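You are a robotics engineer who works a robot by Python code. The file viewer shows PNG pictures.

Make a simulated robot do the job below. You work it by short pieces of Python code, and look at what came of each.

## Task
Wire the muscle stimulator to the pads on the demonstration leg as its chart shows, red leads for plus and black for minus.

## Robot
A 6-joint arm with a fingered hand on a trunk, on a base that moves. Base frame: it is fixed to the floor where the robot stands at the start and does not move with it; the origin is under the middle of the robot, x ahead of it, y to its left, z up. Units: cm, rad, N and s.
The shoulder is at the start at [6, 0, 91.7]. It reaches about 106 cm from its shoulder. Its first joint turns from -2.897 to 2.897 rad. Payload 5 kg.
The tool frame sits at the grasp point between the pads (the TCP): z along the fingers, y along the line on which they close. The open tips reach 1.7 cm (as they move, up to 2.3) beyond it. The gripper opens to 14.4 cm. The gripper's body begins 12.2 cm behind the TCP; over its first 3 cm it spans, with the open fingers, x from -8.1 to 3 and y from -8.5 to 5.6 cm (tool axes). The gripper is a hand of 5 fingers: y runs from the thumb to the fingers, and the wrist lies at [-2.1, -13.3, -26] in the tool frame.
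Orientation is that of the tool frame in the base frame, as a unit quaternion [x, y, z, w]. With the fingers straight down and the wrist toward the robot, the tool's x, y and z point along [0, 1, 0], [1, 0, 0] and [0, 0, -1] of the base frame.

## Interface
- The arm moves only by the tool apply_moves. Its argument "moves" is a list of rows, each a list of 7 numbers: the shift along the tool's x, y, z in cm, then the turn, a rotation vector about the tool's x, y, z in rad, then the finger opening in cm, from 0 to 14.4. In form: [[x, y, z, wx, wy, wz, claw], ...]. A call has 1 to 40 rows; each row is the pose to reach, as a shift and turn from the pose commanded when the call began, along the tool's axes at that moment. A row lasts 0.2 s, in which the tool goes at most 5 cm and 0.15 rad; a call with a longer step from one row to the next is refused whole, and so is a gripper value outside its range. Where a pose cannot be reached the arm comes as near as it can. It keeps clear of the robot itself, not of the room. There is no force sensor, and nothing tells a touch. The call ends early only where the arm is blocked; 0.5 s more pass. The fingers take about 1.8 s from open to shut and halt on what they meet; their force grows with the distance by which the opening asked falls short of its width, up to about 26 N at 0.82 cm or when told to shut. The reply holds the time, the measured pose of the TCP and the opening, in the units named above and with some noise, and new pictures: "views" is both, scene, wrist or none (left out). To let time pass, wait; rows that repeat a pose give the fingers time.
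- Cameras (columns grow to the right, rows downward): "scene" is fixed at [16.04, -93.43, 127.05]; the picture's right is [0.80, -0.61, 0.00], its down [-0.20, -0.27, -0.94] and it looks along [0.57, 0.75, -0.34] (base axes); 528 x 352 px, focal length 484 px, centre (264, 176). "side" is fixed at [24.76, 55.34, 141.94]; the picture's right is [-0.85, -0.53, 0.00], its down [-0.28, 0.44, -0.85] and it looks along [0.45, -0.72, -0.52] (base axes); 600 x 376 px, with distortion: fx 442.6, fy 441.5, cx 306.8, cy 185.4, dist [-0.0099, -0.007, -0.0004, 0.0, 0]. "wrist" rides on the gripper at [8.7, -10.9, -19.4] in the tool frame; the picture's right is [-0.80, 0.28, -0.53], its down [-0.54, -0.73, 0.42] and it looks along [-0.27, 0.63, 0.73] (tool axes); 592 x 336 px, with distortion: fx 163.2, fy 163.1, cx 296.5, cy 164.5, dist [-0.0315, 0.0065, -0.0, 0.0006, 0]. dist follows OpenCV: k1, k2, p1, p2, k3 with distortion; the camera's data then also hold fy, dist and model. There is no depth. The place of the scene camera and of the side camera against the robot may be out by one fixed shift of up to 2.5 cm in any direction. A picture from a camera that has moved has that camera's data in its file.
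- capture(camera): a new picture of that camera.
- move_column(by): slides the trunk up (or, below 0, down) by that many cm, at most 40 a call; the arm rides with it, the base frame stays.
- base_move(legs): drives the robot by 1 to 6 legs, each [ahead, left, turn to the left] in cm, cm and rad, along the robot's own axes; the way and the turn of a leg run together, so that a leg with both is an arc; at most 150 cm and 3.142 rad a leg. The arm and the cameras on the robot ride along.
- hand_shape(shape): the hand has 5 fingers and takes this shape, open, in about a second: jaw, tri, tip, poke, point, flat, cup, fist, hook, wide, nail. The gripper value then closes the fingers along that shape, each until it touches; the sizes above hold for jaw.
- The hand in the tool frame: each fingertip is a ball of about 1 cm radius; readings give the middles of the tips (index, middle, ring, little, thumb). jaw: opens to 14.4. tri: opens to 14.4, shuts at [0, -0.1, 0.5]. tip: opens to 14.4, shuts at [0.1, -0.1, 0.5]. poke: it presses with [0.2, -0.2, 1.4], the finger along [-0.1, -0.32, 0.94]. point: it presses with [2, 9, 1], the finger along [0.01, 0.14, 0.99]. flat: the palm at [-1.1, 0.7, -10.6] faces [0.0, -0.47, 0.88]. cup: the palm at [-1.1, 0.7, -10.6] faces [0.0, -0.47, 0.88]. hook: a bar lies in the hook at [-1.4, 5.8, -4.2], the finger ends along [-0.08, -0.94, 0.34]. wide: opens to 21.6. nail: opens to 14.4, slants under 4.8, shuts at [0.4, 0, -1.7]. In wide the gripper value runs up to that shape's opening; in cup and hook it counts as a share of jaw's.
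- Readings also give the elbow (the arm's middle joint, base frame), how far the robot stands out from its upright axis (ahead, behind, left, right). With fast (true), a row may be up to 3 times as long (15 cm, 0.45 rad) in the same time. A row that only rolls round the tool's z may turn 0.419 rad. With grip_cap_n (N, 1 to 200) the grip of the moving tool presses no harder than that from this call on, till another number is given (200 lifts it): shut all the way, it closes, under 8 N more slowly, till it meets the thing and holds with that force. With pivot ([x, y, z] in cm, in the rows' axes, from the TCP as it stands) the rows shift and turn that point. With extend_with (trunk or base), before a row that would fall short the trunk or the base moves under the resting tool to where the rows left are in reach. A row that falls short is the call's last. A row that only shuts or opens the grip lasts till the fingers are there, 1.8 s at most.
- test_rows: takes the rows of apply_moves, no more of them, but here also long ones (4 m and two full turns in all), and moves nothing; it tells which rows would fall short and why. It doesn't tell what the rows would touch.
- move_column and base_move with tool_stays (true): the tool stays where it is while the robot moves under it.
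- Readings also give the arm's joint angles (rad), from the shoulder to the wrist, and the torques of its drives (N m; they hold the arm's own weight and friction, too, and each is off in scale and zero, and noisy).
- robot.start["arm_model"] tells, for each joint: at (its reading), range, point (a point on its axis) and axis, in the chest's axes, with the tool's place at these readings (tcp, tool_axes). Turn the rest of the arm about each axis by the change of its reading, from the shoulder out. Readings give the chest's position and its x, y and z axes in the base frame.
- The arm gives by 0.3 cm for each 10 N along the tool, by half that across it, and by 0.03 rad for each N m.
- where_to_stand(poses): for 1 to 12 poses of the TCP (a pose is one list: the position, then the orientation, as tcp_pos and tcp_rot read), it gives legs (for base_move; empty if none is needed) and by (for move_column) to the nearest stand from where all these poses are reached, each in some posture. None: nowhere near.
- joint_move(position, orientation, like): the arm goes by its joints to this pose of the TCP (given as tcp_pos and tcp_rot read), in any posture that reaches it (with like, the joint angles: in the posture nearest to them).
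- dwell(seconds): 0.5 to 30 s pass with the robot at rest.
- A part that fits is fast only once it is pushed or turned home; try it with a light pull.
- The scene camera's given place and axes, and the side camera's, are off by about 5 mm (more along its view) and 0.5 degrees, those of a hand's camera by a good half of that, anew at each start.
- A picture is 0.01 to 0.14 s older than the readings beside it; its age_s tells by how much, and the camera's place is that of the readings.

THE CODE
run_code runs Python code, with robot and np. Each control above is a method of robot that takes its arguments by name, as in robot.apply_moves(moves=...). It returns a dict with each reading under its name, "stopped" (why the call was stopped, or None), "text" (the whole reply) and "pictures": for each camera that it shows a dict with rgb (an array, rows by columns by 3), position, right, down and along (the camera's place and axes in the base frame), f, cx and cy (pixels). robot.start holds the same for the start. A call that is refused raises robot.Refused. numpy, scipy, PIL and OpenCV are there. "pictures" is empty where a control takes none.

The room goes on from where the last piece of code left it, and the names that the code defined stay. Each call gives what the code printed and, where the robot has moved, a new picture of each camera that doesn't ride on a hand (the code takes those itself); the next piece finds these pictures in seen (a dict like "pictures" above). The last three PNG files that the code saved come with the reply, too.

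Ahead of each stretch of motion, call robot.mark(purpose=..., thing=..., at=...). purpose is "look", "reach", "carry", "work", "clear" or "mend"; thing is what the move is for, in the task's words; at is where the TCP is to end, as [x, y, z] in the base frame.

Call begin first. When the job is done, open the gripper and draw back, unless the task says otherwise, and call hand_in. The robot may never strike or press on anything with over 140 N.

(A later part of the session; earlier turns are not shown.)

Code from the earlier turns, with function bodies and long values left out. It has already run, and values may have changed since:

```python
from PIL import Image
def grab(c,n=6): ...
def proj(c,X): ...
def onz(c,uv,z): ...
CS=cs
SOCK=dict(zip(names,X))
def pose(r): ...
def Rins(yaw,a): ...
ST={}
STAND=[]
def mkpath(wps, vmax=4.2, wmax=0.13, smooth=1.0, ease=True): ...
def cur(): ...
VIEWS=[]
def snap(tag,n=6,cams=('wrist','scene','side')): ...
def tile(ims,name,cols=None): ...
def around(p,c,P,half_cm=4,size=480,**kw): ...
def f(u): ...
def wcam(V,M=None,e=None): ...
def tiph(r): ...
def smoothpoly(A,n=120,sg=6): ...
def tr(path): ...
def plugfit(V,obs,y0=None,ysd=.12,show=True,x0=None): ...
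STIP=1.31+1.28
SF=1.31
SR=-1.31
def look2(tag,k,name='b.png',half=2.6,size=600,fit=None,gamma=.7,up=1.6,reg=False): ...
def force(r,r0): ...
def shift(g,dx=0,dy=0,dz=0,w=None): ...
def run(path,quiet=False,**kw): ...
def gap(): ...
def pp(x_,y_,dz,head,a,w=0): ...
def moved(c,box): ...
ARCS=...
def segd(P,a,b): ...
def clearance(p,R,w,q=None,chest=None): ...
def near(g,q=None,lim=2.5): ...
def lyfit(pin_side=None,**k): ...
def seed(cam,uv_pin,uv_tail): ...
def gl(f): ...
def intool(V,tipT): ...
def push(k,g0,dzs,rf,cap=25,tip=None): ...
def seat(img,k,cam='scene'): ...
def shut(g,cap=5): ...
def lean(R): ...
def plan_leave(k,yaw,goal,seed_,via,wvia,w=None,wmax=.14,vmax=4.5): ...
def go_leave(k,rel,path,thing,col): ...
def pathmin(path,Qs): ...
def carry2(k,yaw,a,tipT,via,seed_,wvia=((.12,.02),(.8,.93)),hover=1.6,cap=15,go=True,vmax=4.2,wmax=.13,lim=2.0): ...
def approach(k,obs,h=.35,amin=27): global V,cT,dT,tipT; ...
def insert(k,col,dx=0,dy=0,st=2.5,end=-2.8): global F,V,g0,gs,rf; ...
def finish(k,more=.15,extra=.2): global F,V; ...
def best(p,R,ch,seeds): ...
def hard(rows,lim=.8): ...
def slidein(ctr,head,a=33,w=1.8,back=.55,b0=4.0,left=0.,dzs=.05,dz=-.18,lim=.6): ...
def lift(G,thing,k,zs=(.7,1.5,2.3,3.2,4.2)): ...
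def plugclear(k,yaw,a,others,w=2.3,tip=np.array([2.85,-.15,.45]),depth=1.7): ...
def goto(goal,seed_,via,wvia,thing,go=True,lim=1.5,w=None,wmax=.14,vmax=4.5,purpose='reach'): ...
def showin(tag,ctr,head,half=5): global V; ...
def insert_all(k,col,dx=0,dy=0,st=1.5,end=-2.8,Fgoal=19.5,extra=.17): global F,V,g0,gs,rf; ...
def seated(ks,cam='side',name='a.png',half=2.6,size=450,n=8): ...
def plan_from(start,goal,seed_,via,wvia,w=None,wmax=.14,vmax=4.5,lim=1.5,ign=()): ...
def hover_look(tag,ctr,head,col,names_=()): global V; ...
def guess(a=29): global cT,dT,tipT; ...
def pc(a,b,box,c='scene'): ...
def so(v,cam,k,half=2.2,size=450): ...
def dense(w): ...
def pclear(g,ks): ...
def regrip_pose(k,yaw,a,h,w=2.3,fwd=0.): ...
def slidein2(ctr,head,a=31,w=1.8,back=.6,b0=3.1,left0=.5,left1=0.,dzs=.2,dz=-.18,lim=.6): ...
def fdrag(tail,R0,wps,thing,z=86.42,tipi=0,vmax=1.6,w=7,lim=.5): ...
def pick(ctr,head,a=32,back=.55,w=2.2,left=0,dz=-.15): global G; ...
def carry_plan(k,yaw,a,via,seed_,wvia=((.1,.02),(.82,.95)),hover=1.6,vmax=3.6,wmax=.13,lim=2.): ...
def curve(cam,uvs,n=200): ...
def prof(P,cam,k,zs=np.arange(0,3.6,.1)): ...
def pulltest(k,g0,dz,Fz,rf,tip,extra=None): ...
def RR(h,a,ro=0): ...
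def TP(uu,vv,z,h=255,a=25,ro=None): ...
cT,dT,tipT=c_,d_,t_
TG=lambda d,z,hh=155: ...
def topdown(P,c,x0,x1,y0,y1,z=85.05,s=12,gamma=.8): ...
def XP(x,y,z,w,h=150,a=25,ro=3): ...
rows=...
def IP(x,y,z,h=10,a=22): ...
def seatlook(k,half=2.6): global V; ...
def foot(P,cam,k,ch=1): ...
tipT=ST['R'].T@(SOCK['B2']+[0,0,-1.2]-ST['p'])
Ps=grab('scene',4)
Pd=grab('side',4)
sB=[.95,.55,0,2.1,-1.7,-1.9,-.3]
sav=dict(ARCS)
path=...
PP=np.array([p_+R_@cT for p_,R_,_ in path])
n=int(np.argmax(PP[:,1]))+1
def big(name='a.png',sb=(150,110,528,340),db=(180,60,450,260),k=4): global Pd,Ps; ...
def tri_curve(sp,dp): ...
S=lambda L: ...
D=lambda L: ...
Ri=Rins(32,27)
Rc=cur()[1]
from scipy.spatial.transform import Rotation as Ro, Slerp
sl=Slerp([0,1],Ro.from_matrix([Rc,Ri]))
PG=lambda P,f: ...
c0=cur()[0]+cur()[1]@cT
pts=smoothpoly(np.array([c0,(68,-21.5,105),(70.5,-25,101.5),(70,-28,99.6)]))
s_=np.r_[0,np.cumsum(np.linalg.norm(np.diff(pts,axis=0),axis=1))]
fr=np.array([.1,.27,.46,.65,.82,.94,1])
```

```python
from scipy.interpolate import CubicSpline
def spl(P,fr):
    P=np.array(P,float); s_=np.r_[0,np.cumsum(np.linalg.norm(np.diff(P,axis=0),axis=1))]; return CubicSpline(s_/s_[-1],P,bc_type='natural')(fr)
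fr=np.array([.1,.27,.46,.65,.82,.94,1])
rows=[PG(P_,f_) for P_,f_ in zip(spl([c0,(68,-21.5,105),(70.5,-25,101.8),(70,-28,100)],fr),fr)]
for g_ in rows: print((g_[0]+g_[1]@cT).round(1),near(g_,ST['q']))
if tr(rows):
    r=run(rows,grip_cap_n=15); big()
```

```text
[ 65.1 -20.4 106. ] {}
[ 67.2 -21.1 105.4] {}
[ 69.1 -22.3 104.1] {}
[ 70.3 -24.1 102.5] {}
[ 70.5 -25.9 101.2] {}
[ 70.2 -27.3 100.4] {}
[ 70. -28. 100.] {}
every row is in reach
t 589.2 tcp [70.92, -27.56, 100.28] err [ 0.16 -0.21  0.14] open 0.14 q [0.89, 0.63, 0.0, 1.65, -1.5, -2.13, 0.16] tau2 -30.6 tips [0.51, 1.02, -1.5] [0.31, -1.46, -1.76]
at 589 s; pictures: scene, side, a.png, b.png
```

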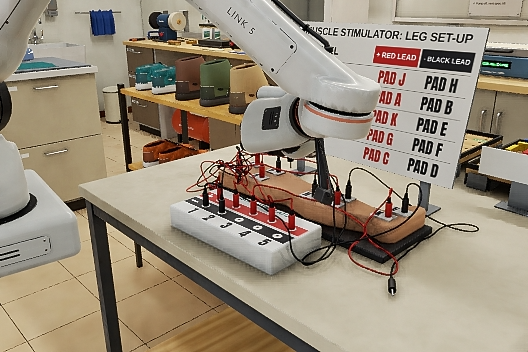

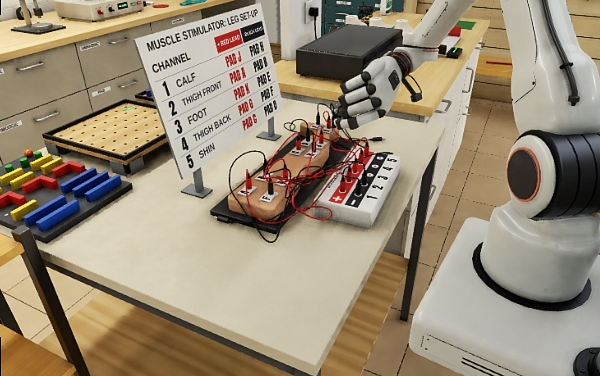

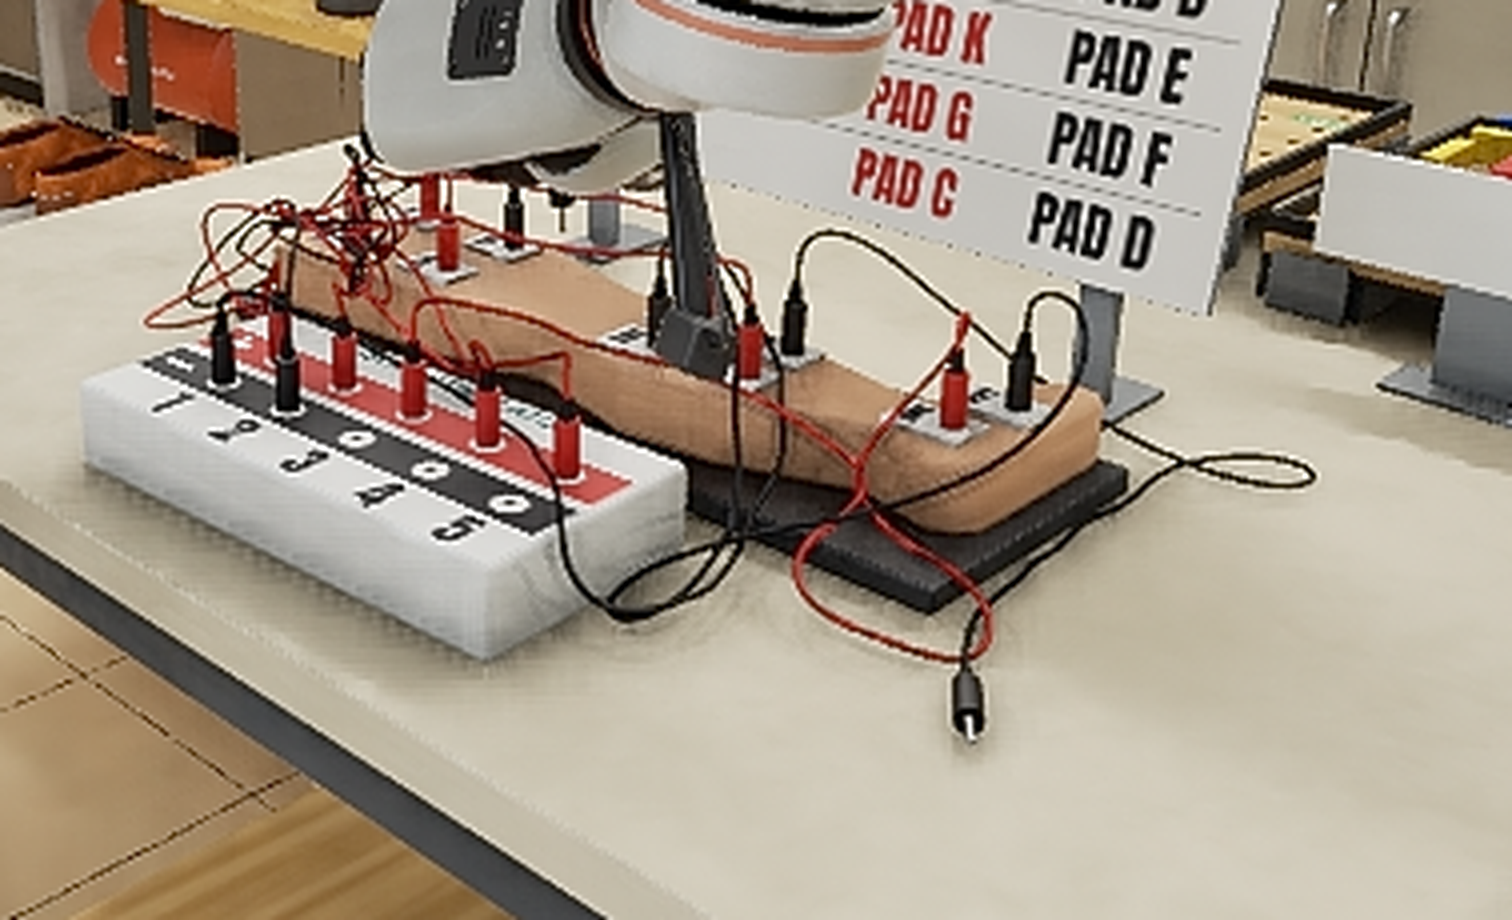

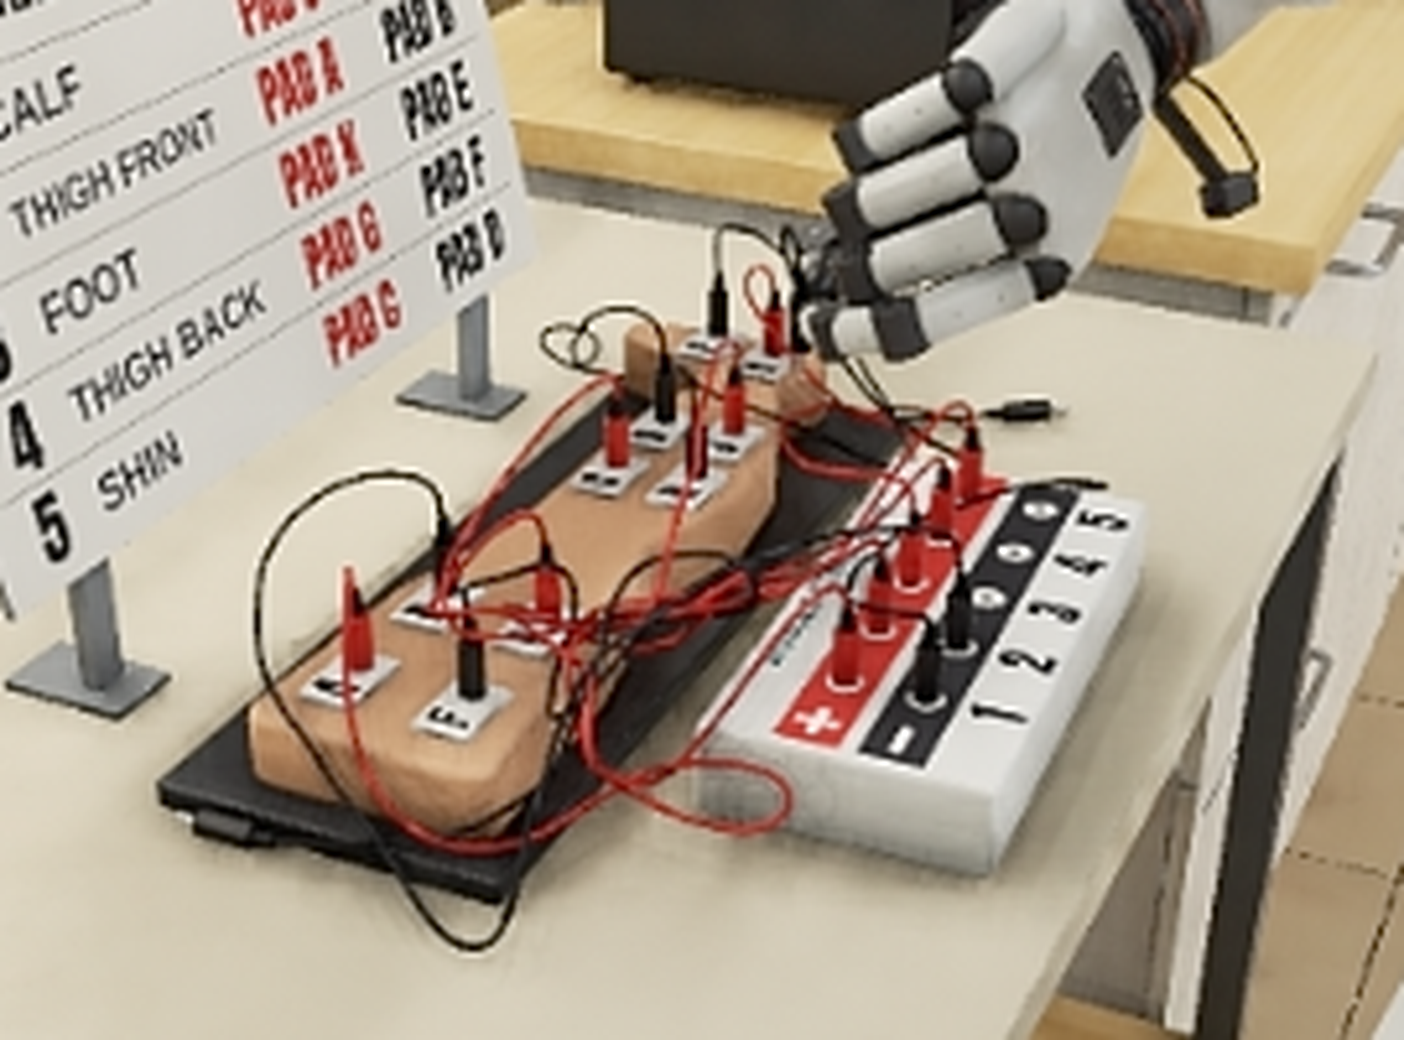

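```python
c0=cur()[0]+cur()[1]@cT
end=SOCK['B3']+[0,0,1.6]-Ri@tipT+Ri@cT
rows=[PG(P_,1) for P_ in spl([c0,(66,-27.3,99.6),(62.2,-26.8,98.5),(60,-26.85,96),end],np.array([.1,.26,.44,.62,.78,.91,1]))]
for g_ in rows: print((g_[0]+g_[1]@cT).round(1),near(g_,ST['q']))
if tr(rows):
    r=run(rows,grip_cap_n=18)
    V=look2('B3 hover','B3',fit=(cT,dT),up=1.9,half=3,reg=True)
```

```text
[ 68.7 -27.8  99.9] {}
[ 66.5 -27.4  99.7] {}
[ 64.1 -27.   99.3] {}
[ 61.8 -26.8  98.3] {}
[ 60.3 -26.8  96.6] {}
[ 59.7 -26.9  94.9] {}
[ 59.6 -26.9  93.7] {}
every row is in reach
t 591.1 tcp [60.36, -26.32, 93.79] err [-0.02 -0.07 -0.06] open 0.08 q [1.03, 0.61, 0.0, 1.9, -1.7, -2.02, -0.14] tau2 -26.8 tips [0.51, 1.02, -1.5] [0.31, -1.46, -1.76]
e [ 0.021 -0.023  0.023  0.002  0.    -0.   ] {'B3': [0.1, -0.0], 'B4': [0.0, 0.1], 'B5': [-0.1, -0.1]}
tip - socket by last fit [ 0.007 -0.1    1.567]
at 591 s; pictures: scene, side, b.png
```

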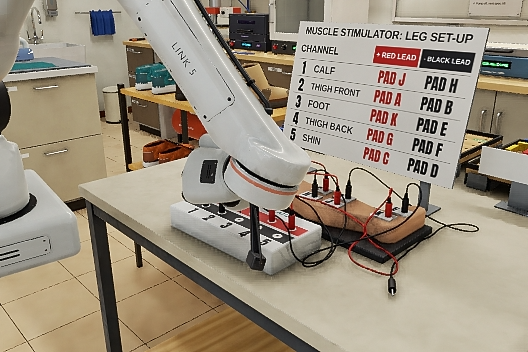

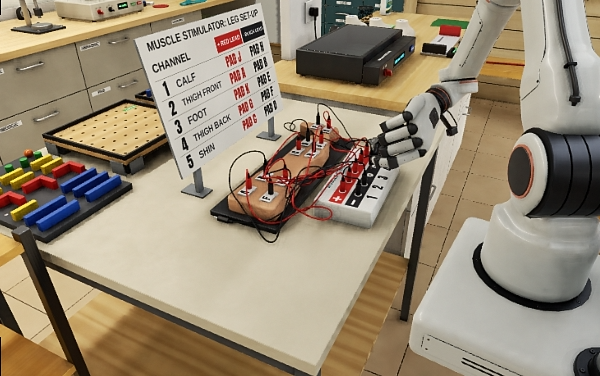

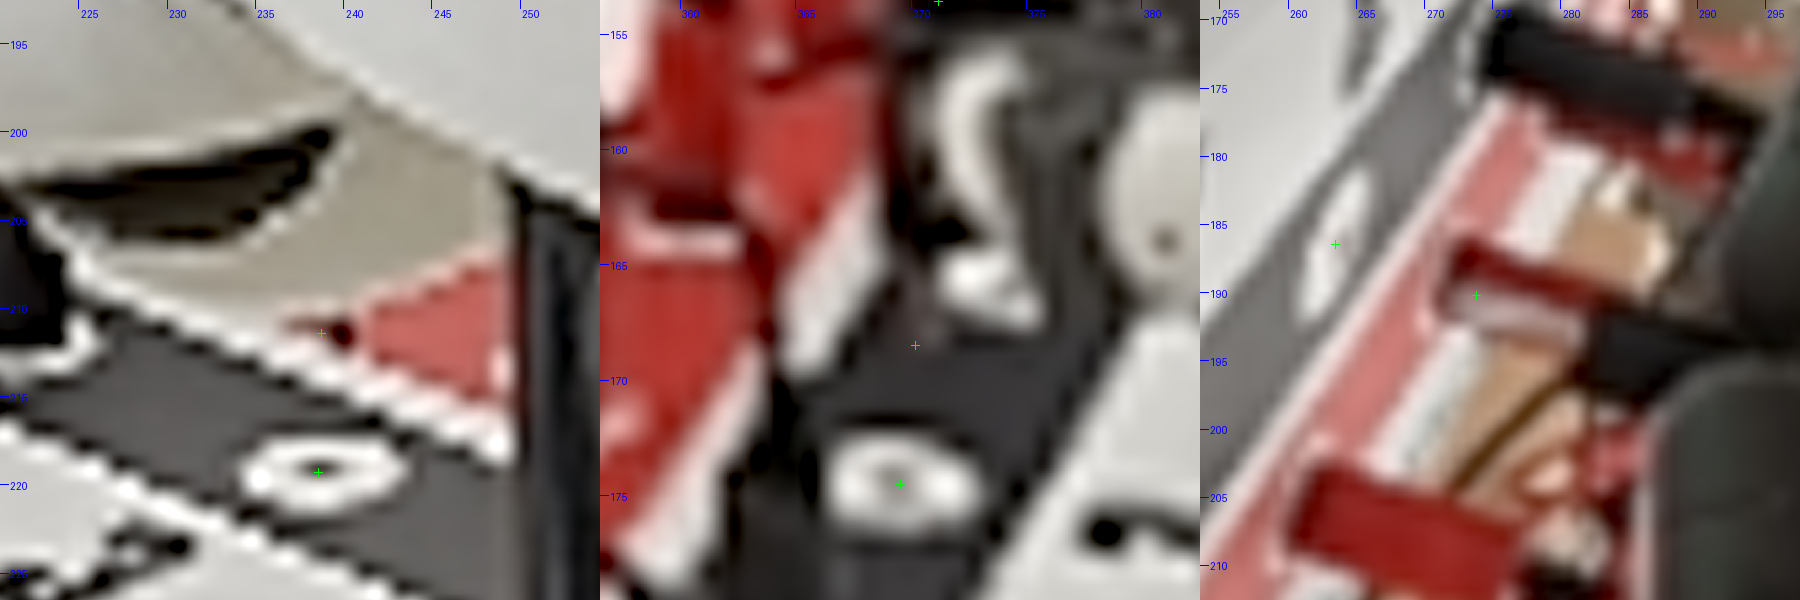

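```python
print(STIP,SF,SR)
cw=wcam(V)
tile([around(V['wrist'],cw,ST['p']+ST['R']@(cT+dT*.3),3.6,900,gamma=.55,grid=5),around(V['side'],CS['side'],SOCK['B3']+[0,0,2.8],2.2,900,gamma=.45,grid=5)],'a.png')
obs=[('wrist',STIP,(272.1,190.7),.5),('wrist',SF,(282,193.6),.6),('scene',STIP,(239.7,211.9),.6),('side',STIP,(370.6,168.7),.8)]
_=plugfit(V,obs)
```

```text
2.59 1.31 -1.31
centre [ 0.68  -0.222 -0.766] a 24.3 side -2.6 tip tool [ 3.038 -0.339  0.3  ] res [-0.  -0.3  0.9  0.3 -0.8 -0.1 -0.2  0.6 -0.3 -0.3] 
  world tip [ 59.625 -27.228  90.971] dir [-0.014 -0.065 -0.998]
at 591 s; pictures: a.png
```

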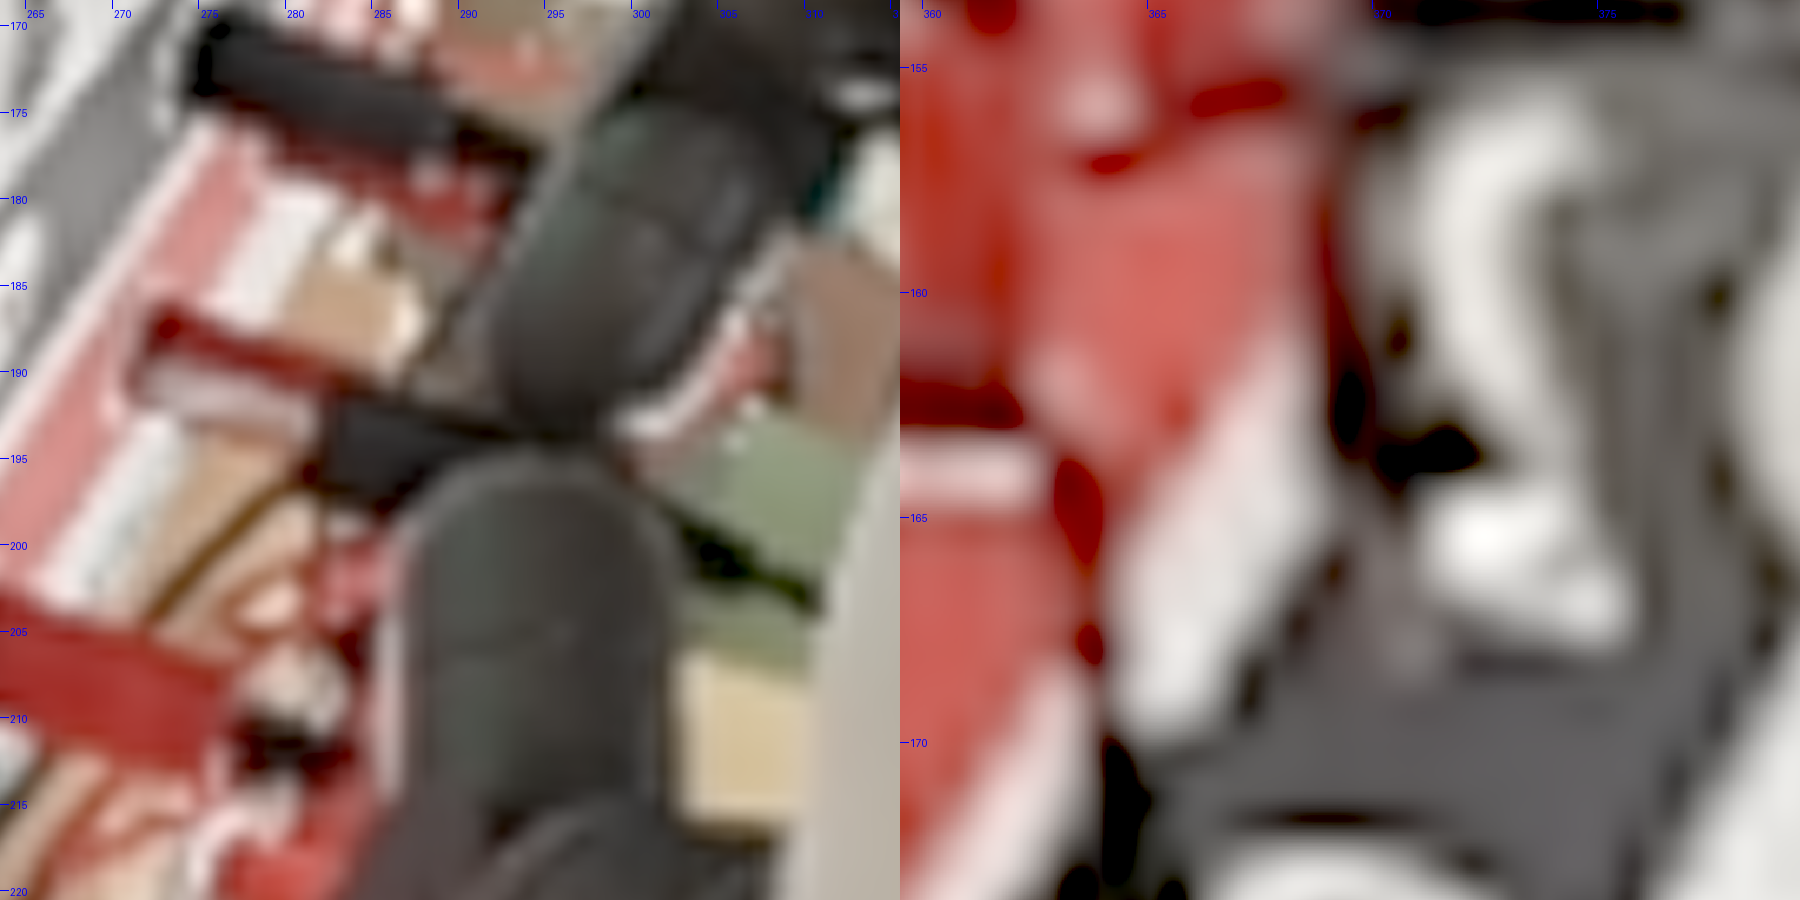

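```python
obs=[('wrist',STIP,(272.0,190.6),.5),('wrist',SF,(282,193.8),.6),('scene',STIP,(239.7,211.9),.6),('side',STIP,(370.6,168.7),.8),('wrist',-2.2,(306,201),1.0)]
approach('B3',obs,amin=22)
```

```text
centre [ 0.667 -0.219 -0.719] a 23.3 side -2.7 tip tool [ 3.044 -0.34   0.303] res [ 0.  -0.3  1.   0.4 -0.9 -0.4 -0.2  0.7 -0.3 -0.2  0.   0.1] 
  world tip [ 59.625 -27.228  90.964] dir [-0.029 -0.075 -0.997]
hand lean 23.3, roll 2.8
{'stim': (0.9, 6), 'plugR4': (1.9, 8), 'plugR3': (2.5, 6), 'plugB2': (1.4, 0), 'arcR4': (2.4, 8)}
t 592.2 tcp [60.22, -26.26, 92.89] err [-0.03 -0.09  0.07] open 0.05 q [1.05, 0.68, 0.0, 1.87, -1.65, -2.08, -0.14] tau2 -28.1 tips [0.51, 1.02, -1.5] [0.31, -1.46, -1.76]
e [ 0.061 -0.054  0.005 -0.    -0.     0.   ] {'B4': [0.0, 0.0], 'B5': [-0.0, 0.0]}
tip - socket by last fit [ 0.023 -0.062  0.458]
at 592 s; pictures: scene, side, b.png
```

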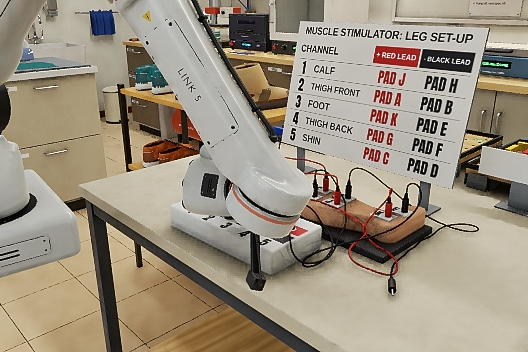

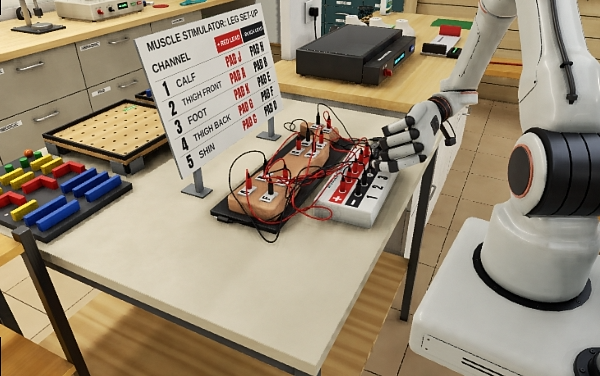

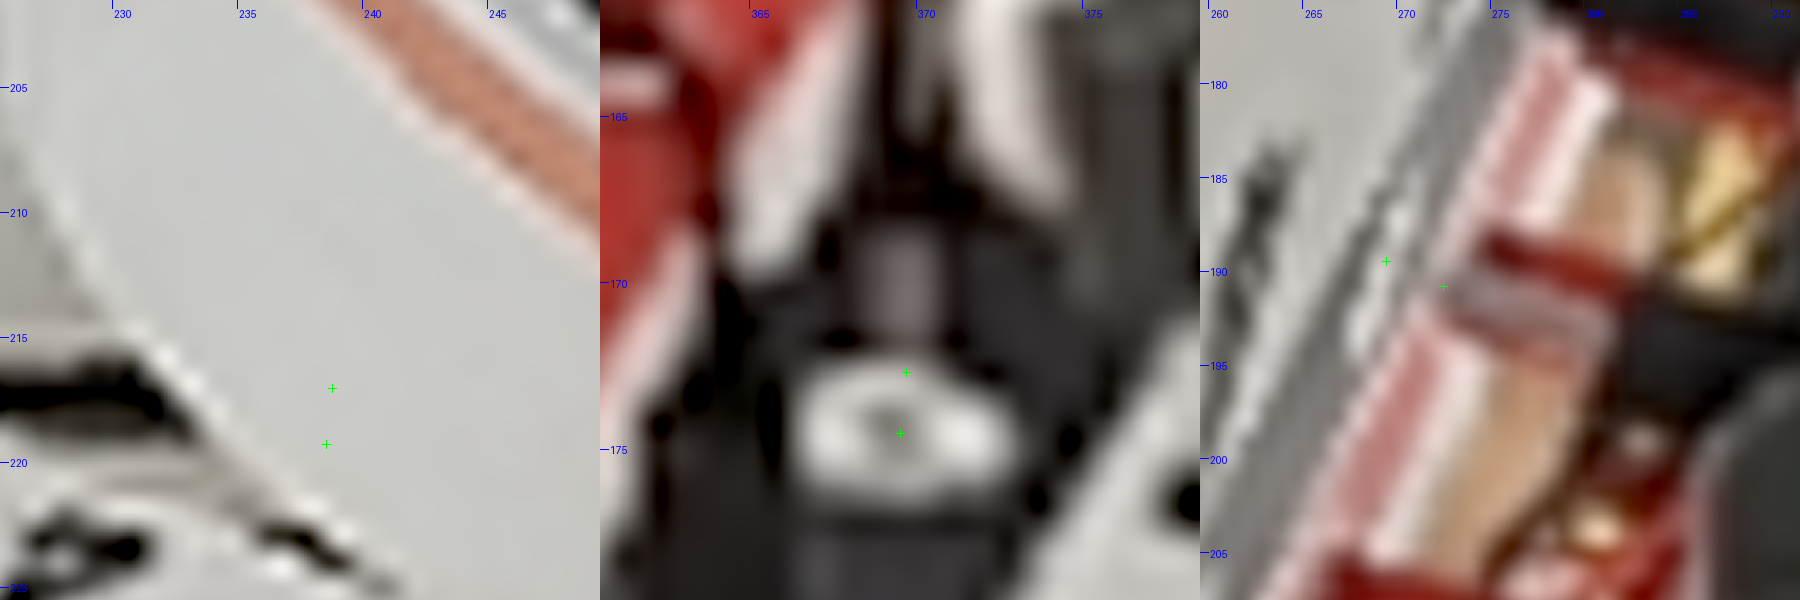

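```python
ok=insert_all('B3','black',dx=.02,dy=.05,st=1,end=-2.55,Fgoal=18); print(ok)
```

```text
lean of plug 0.3 deg
first F [-1.   0.7  3.8] [-0.01 -0.15 -0.36]
dz -2.55 F [-1.  -1.1  3. ] tip-sock [-0.08 -0.28 -1.95] tiph-sock [1.12 1.63] gap 2.40
dz -2.90 F [ 0.4  0.4 15.5] tip-sock [-0.05 -0.26 -1.96] tiph-sock [1.11 1.61] gap 2.45
pull F [-1.  -0.3 -5.9] tip-sock [-0.   -0.04 -1.84] gap 2.51
True
at 596 s; pictures: scene, side, b.png
```

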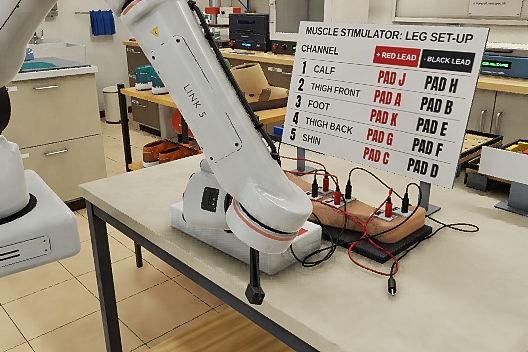

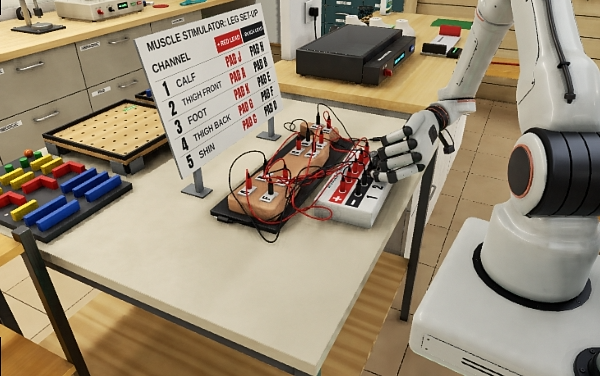

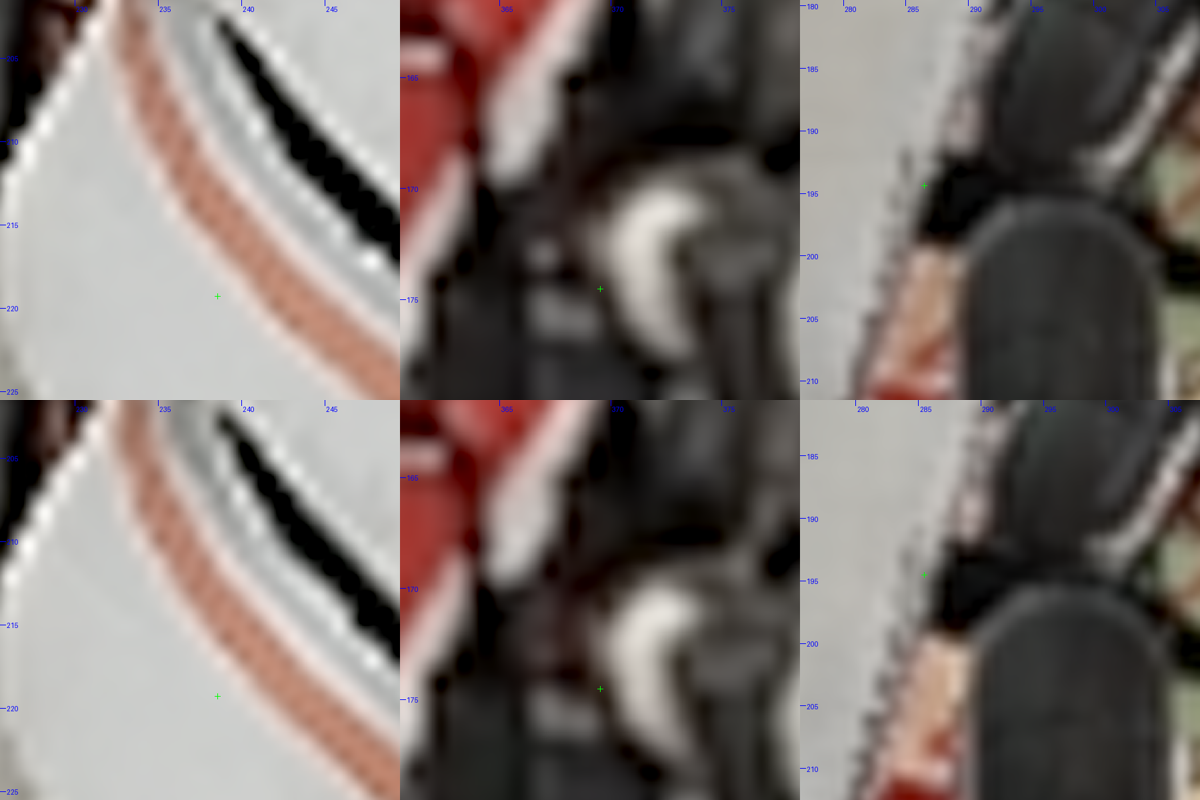

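```python
V=snap('B3 seat',10); cw=wcam(V)
Vin=[v_ for v_ in VIEWS if v_.get('tag')=='B3 in']
print(VIEWS[-1].keys())
V2=VIEWS[-3]
tile([around(V_['wrist'],wcam(V_),SOCK['B3']+[0,0,.5],2.0,800,gamma=.6,grid=5,pts=[proj(wcam(V_),SOCK['B3'])]) for V_ in (V2,V)],'a.png')
print([v_.get('tag') for v_ in VIEWS[-12:]])
```

```text
dict_keys(['wrist', 'scene', 'side', 'tag', 'p', 'R', 'r', 'cmd'])
['B2 in', 'B2 pull', 'B2 seat', 'B2 repress', 'KC2 hover', 'KC2 up', 'KC2 top', 'B3 hover', 'B3 near', 'B3 in', 'B3 pull', 'B3 seat']
at 596 s; pictures: a.png
```

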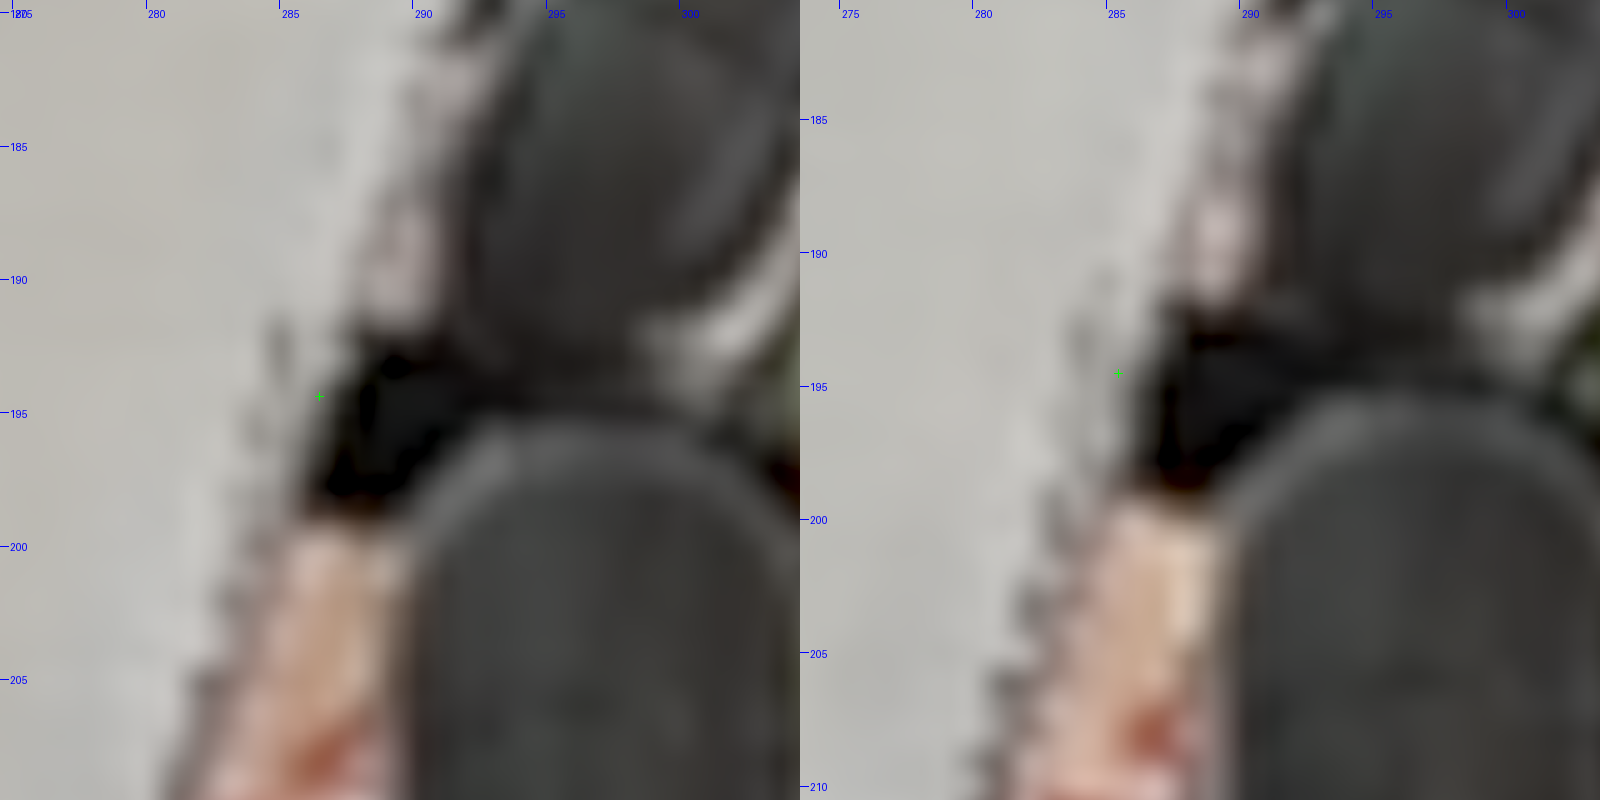

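```python
k='B3'
gN=ST['neutral']; off=ST['p']-ST['cp']
gr=regrip_pose(k,32,27,2.15,fwd=-.3)
print(gN[0],gr[0],near(gr,ST['q']),near(shift(gr,dz=-.5,w=0),ST['q']))
robot.mark(purpose='work',thing='black plug into B3',at=shift(gr,dz=-.5)[0].tolist())
r=run([gN,shift(gN,w=2.3)]+mkpath([shift(gN,w=2.3),gr],vmax=.8),quiet=True); print(gap(),tiph(r)-SOCK[k][2])
V=look2('B3 regrip',k,up=1.5,half=2.6,reg=True)
```

```text
[ 60.262 -26.123  90.256] [ 60.599 -26.113  91.275] {'stim': (1.1, 0), 'plugR4': (1.5, 8), 'plugR3': (2.1, 6), 'plugB2': (1.2, 0), 'arcR4': (1.9, 8)} {'stim': (0.6, 0), 'plugR4': (1.7, 8), 'plugR3': (2.1, 6), 'plugB2': (2.0, 1), 'arcR4': (2.2, 8)}
4.4399999999999995 [2.066 2.309]
e [ 0.027  0.006  0.034  0.    -0.    -0.   ] {'B4': [0.0, 0.1], 'B5': [-0.0, -0.0]}
at 599 s; pictures: scene, side, b.png
```

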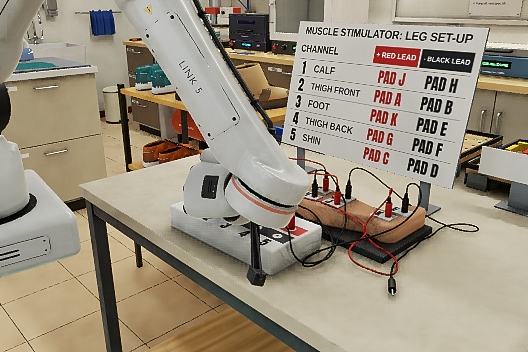

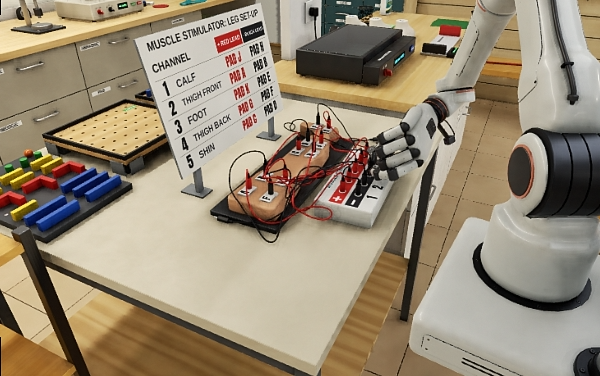

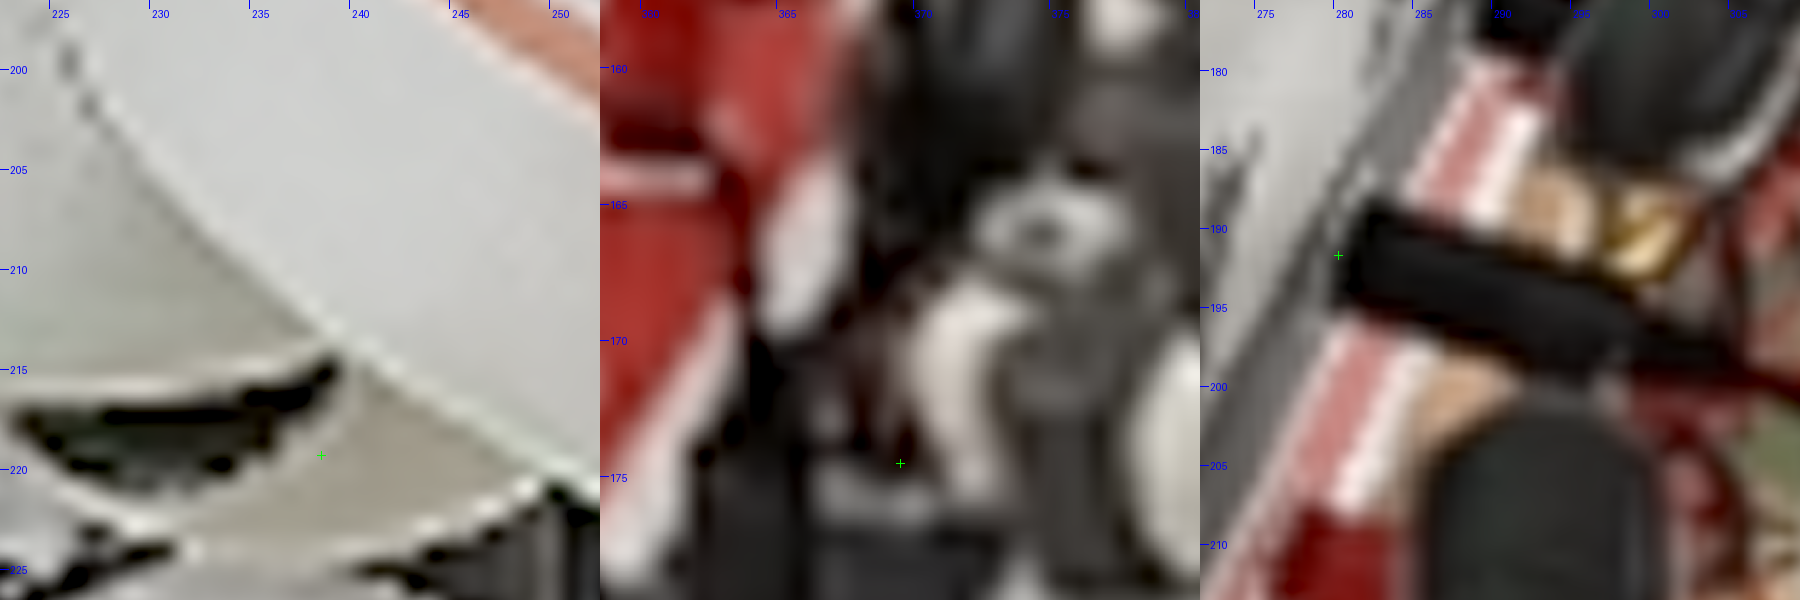

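```python
Vpre=V
rf=ST['r']; g0=shift(gr,w=0)
r=run([g0,g0],quiet=True,grip_cap_n=25); print(gap(),force(r,rf).round(1),tiph(r)-SOCK[k][2])
p,R=pose(r); tipR=R.T@(SOCK[k]+[0,0,-1.28]-p)
F=push(k,g0,(-.35,-.65,-.85),rf,tip=tipR)
V=look2('B3 repress',k,up=1.5,half=2.6,reg=True)
ST['neutral']=shift(g0,dz=-.85+F[2]/31)
```

```text
2.5300000000000002 [-1.7  2.6 -1.2] [1.966 2.373]
dz -0.85 F [-2.9  5.  18.7] tip-sock [ 0.08 -0.11 -1.44] tiph-sock [1.8  2.31] gap 2.54
e [-0.08   0.071 -0.076  0.001  0.    -0.001] {'B5': [-0.0, -0.1]}
at 602 s; pictures: scene, side, b.png
```

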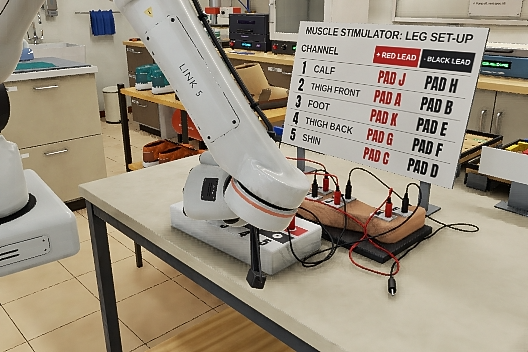

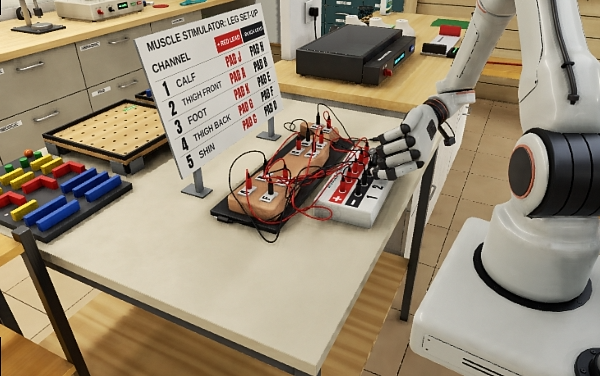

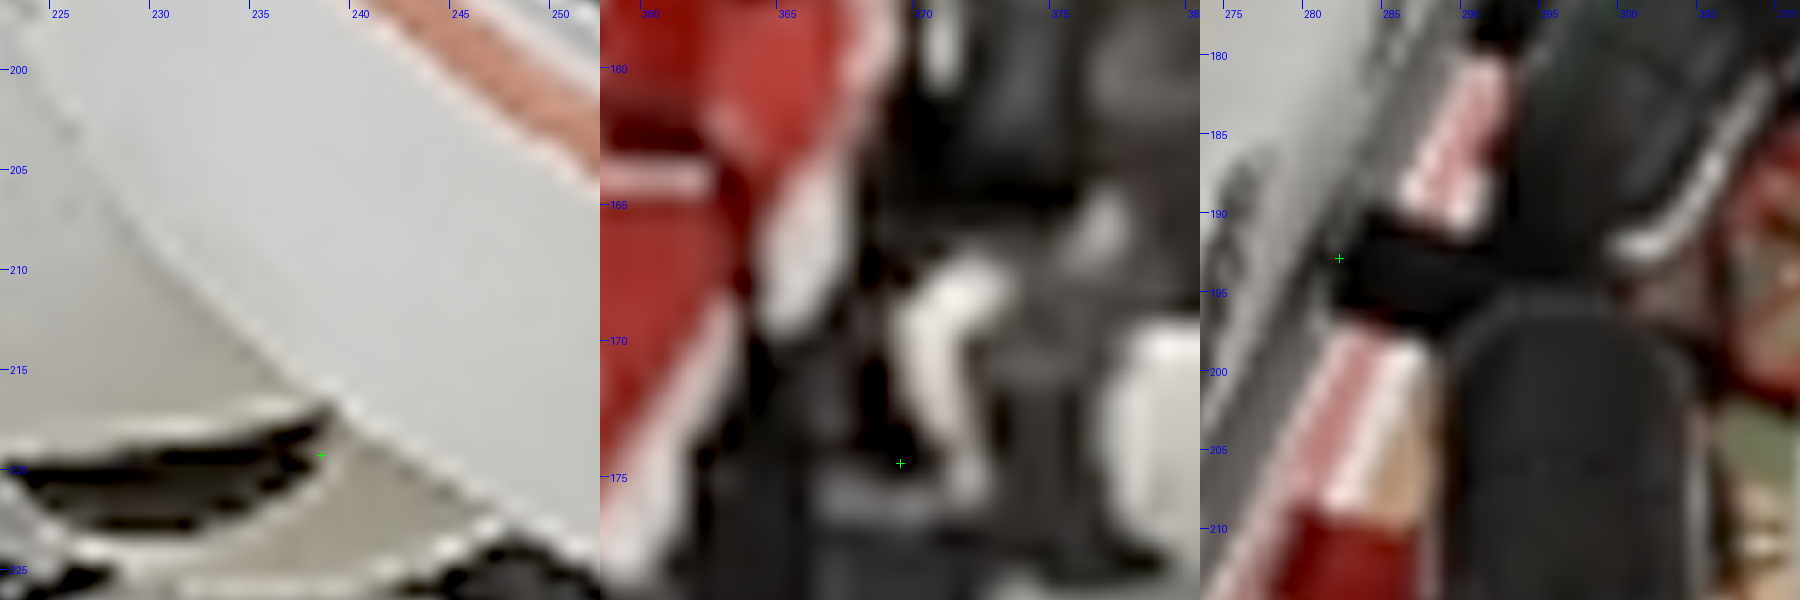

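```python
print(STAND, type(STAND))
STAND.add('B3') if isinstance(STAND,set) else (STAND.append('B3') if isinstance(STAND,list) else STAND.update({'B3':SOCK['B3']}))
Pd=grab('side',16); Ps=grab('scene',16)
f=lambda P,b,k,g=.7:Image.fromarray((255*(np.clip(P['img'],0,255)/255)**g).astype(np.uint8)).crop(b).resize((int((b[2]-b[0])*k),int((b[3]-b[1])*k)),Image.LANCZOS)
f(Pd,(200,140,350,255),10).save('a.png')
f(Ps,(175,130,300,215),12).save('b.png')
topdown(Pd,CS['side'],60,95,-12,22,z=85.2,s=28).save('c.png')
```

```text
['A', 'F', 'B', 'G', 'C', 'H', 'R1', 'B1', 'D', 'R2', 'R4', 'R5', 'R3', 'J', 'E', 'K', 'B2'] <class 'list'>
at 602 s; pictures: a.png, b.png, c.png
```

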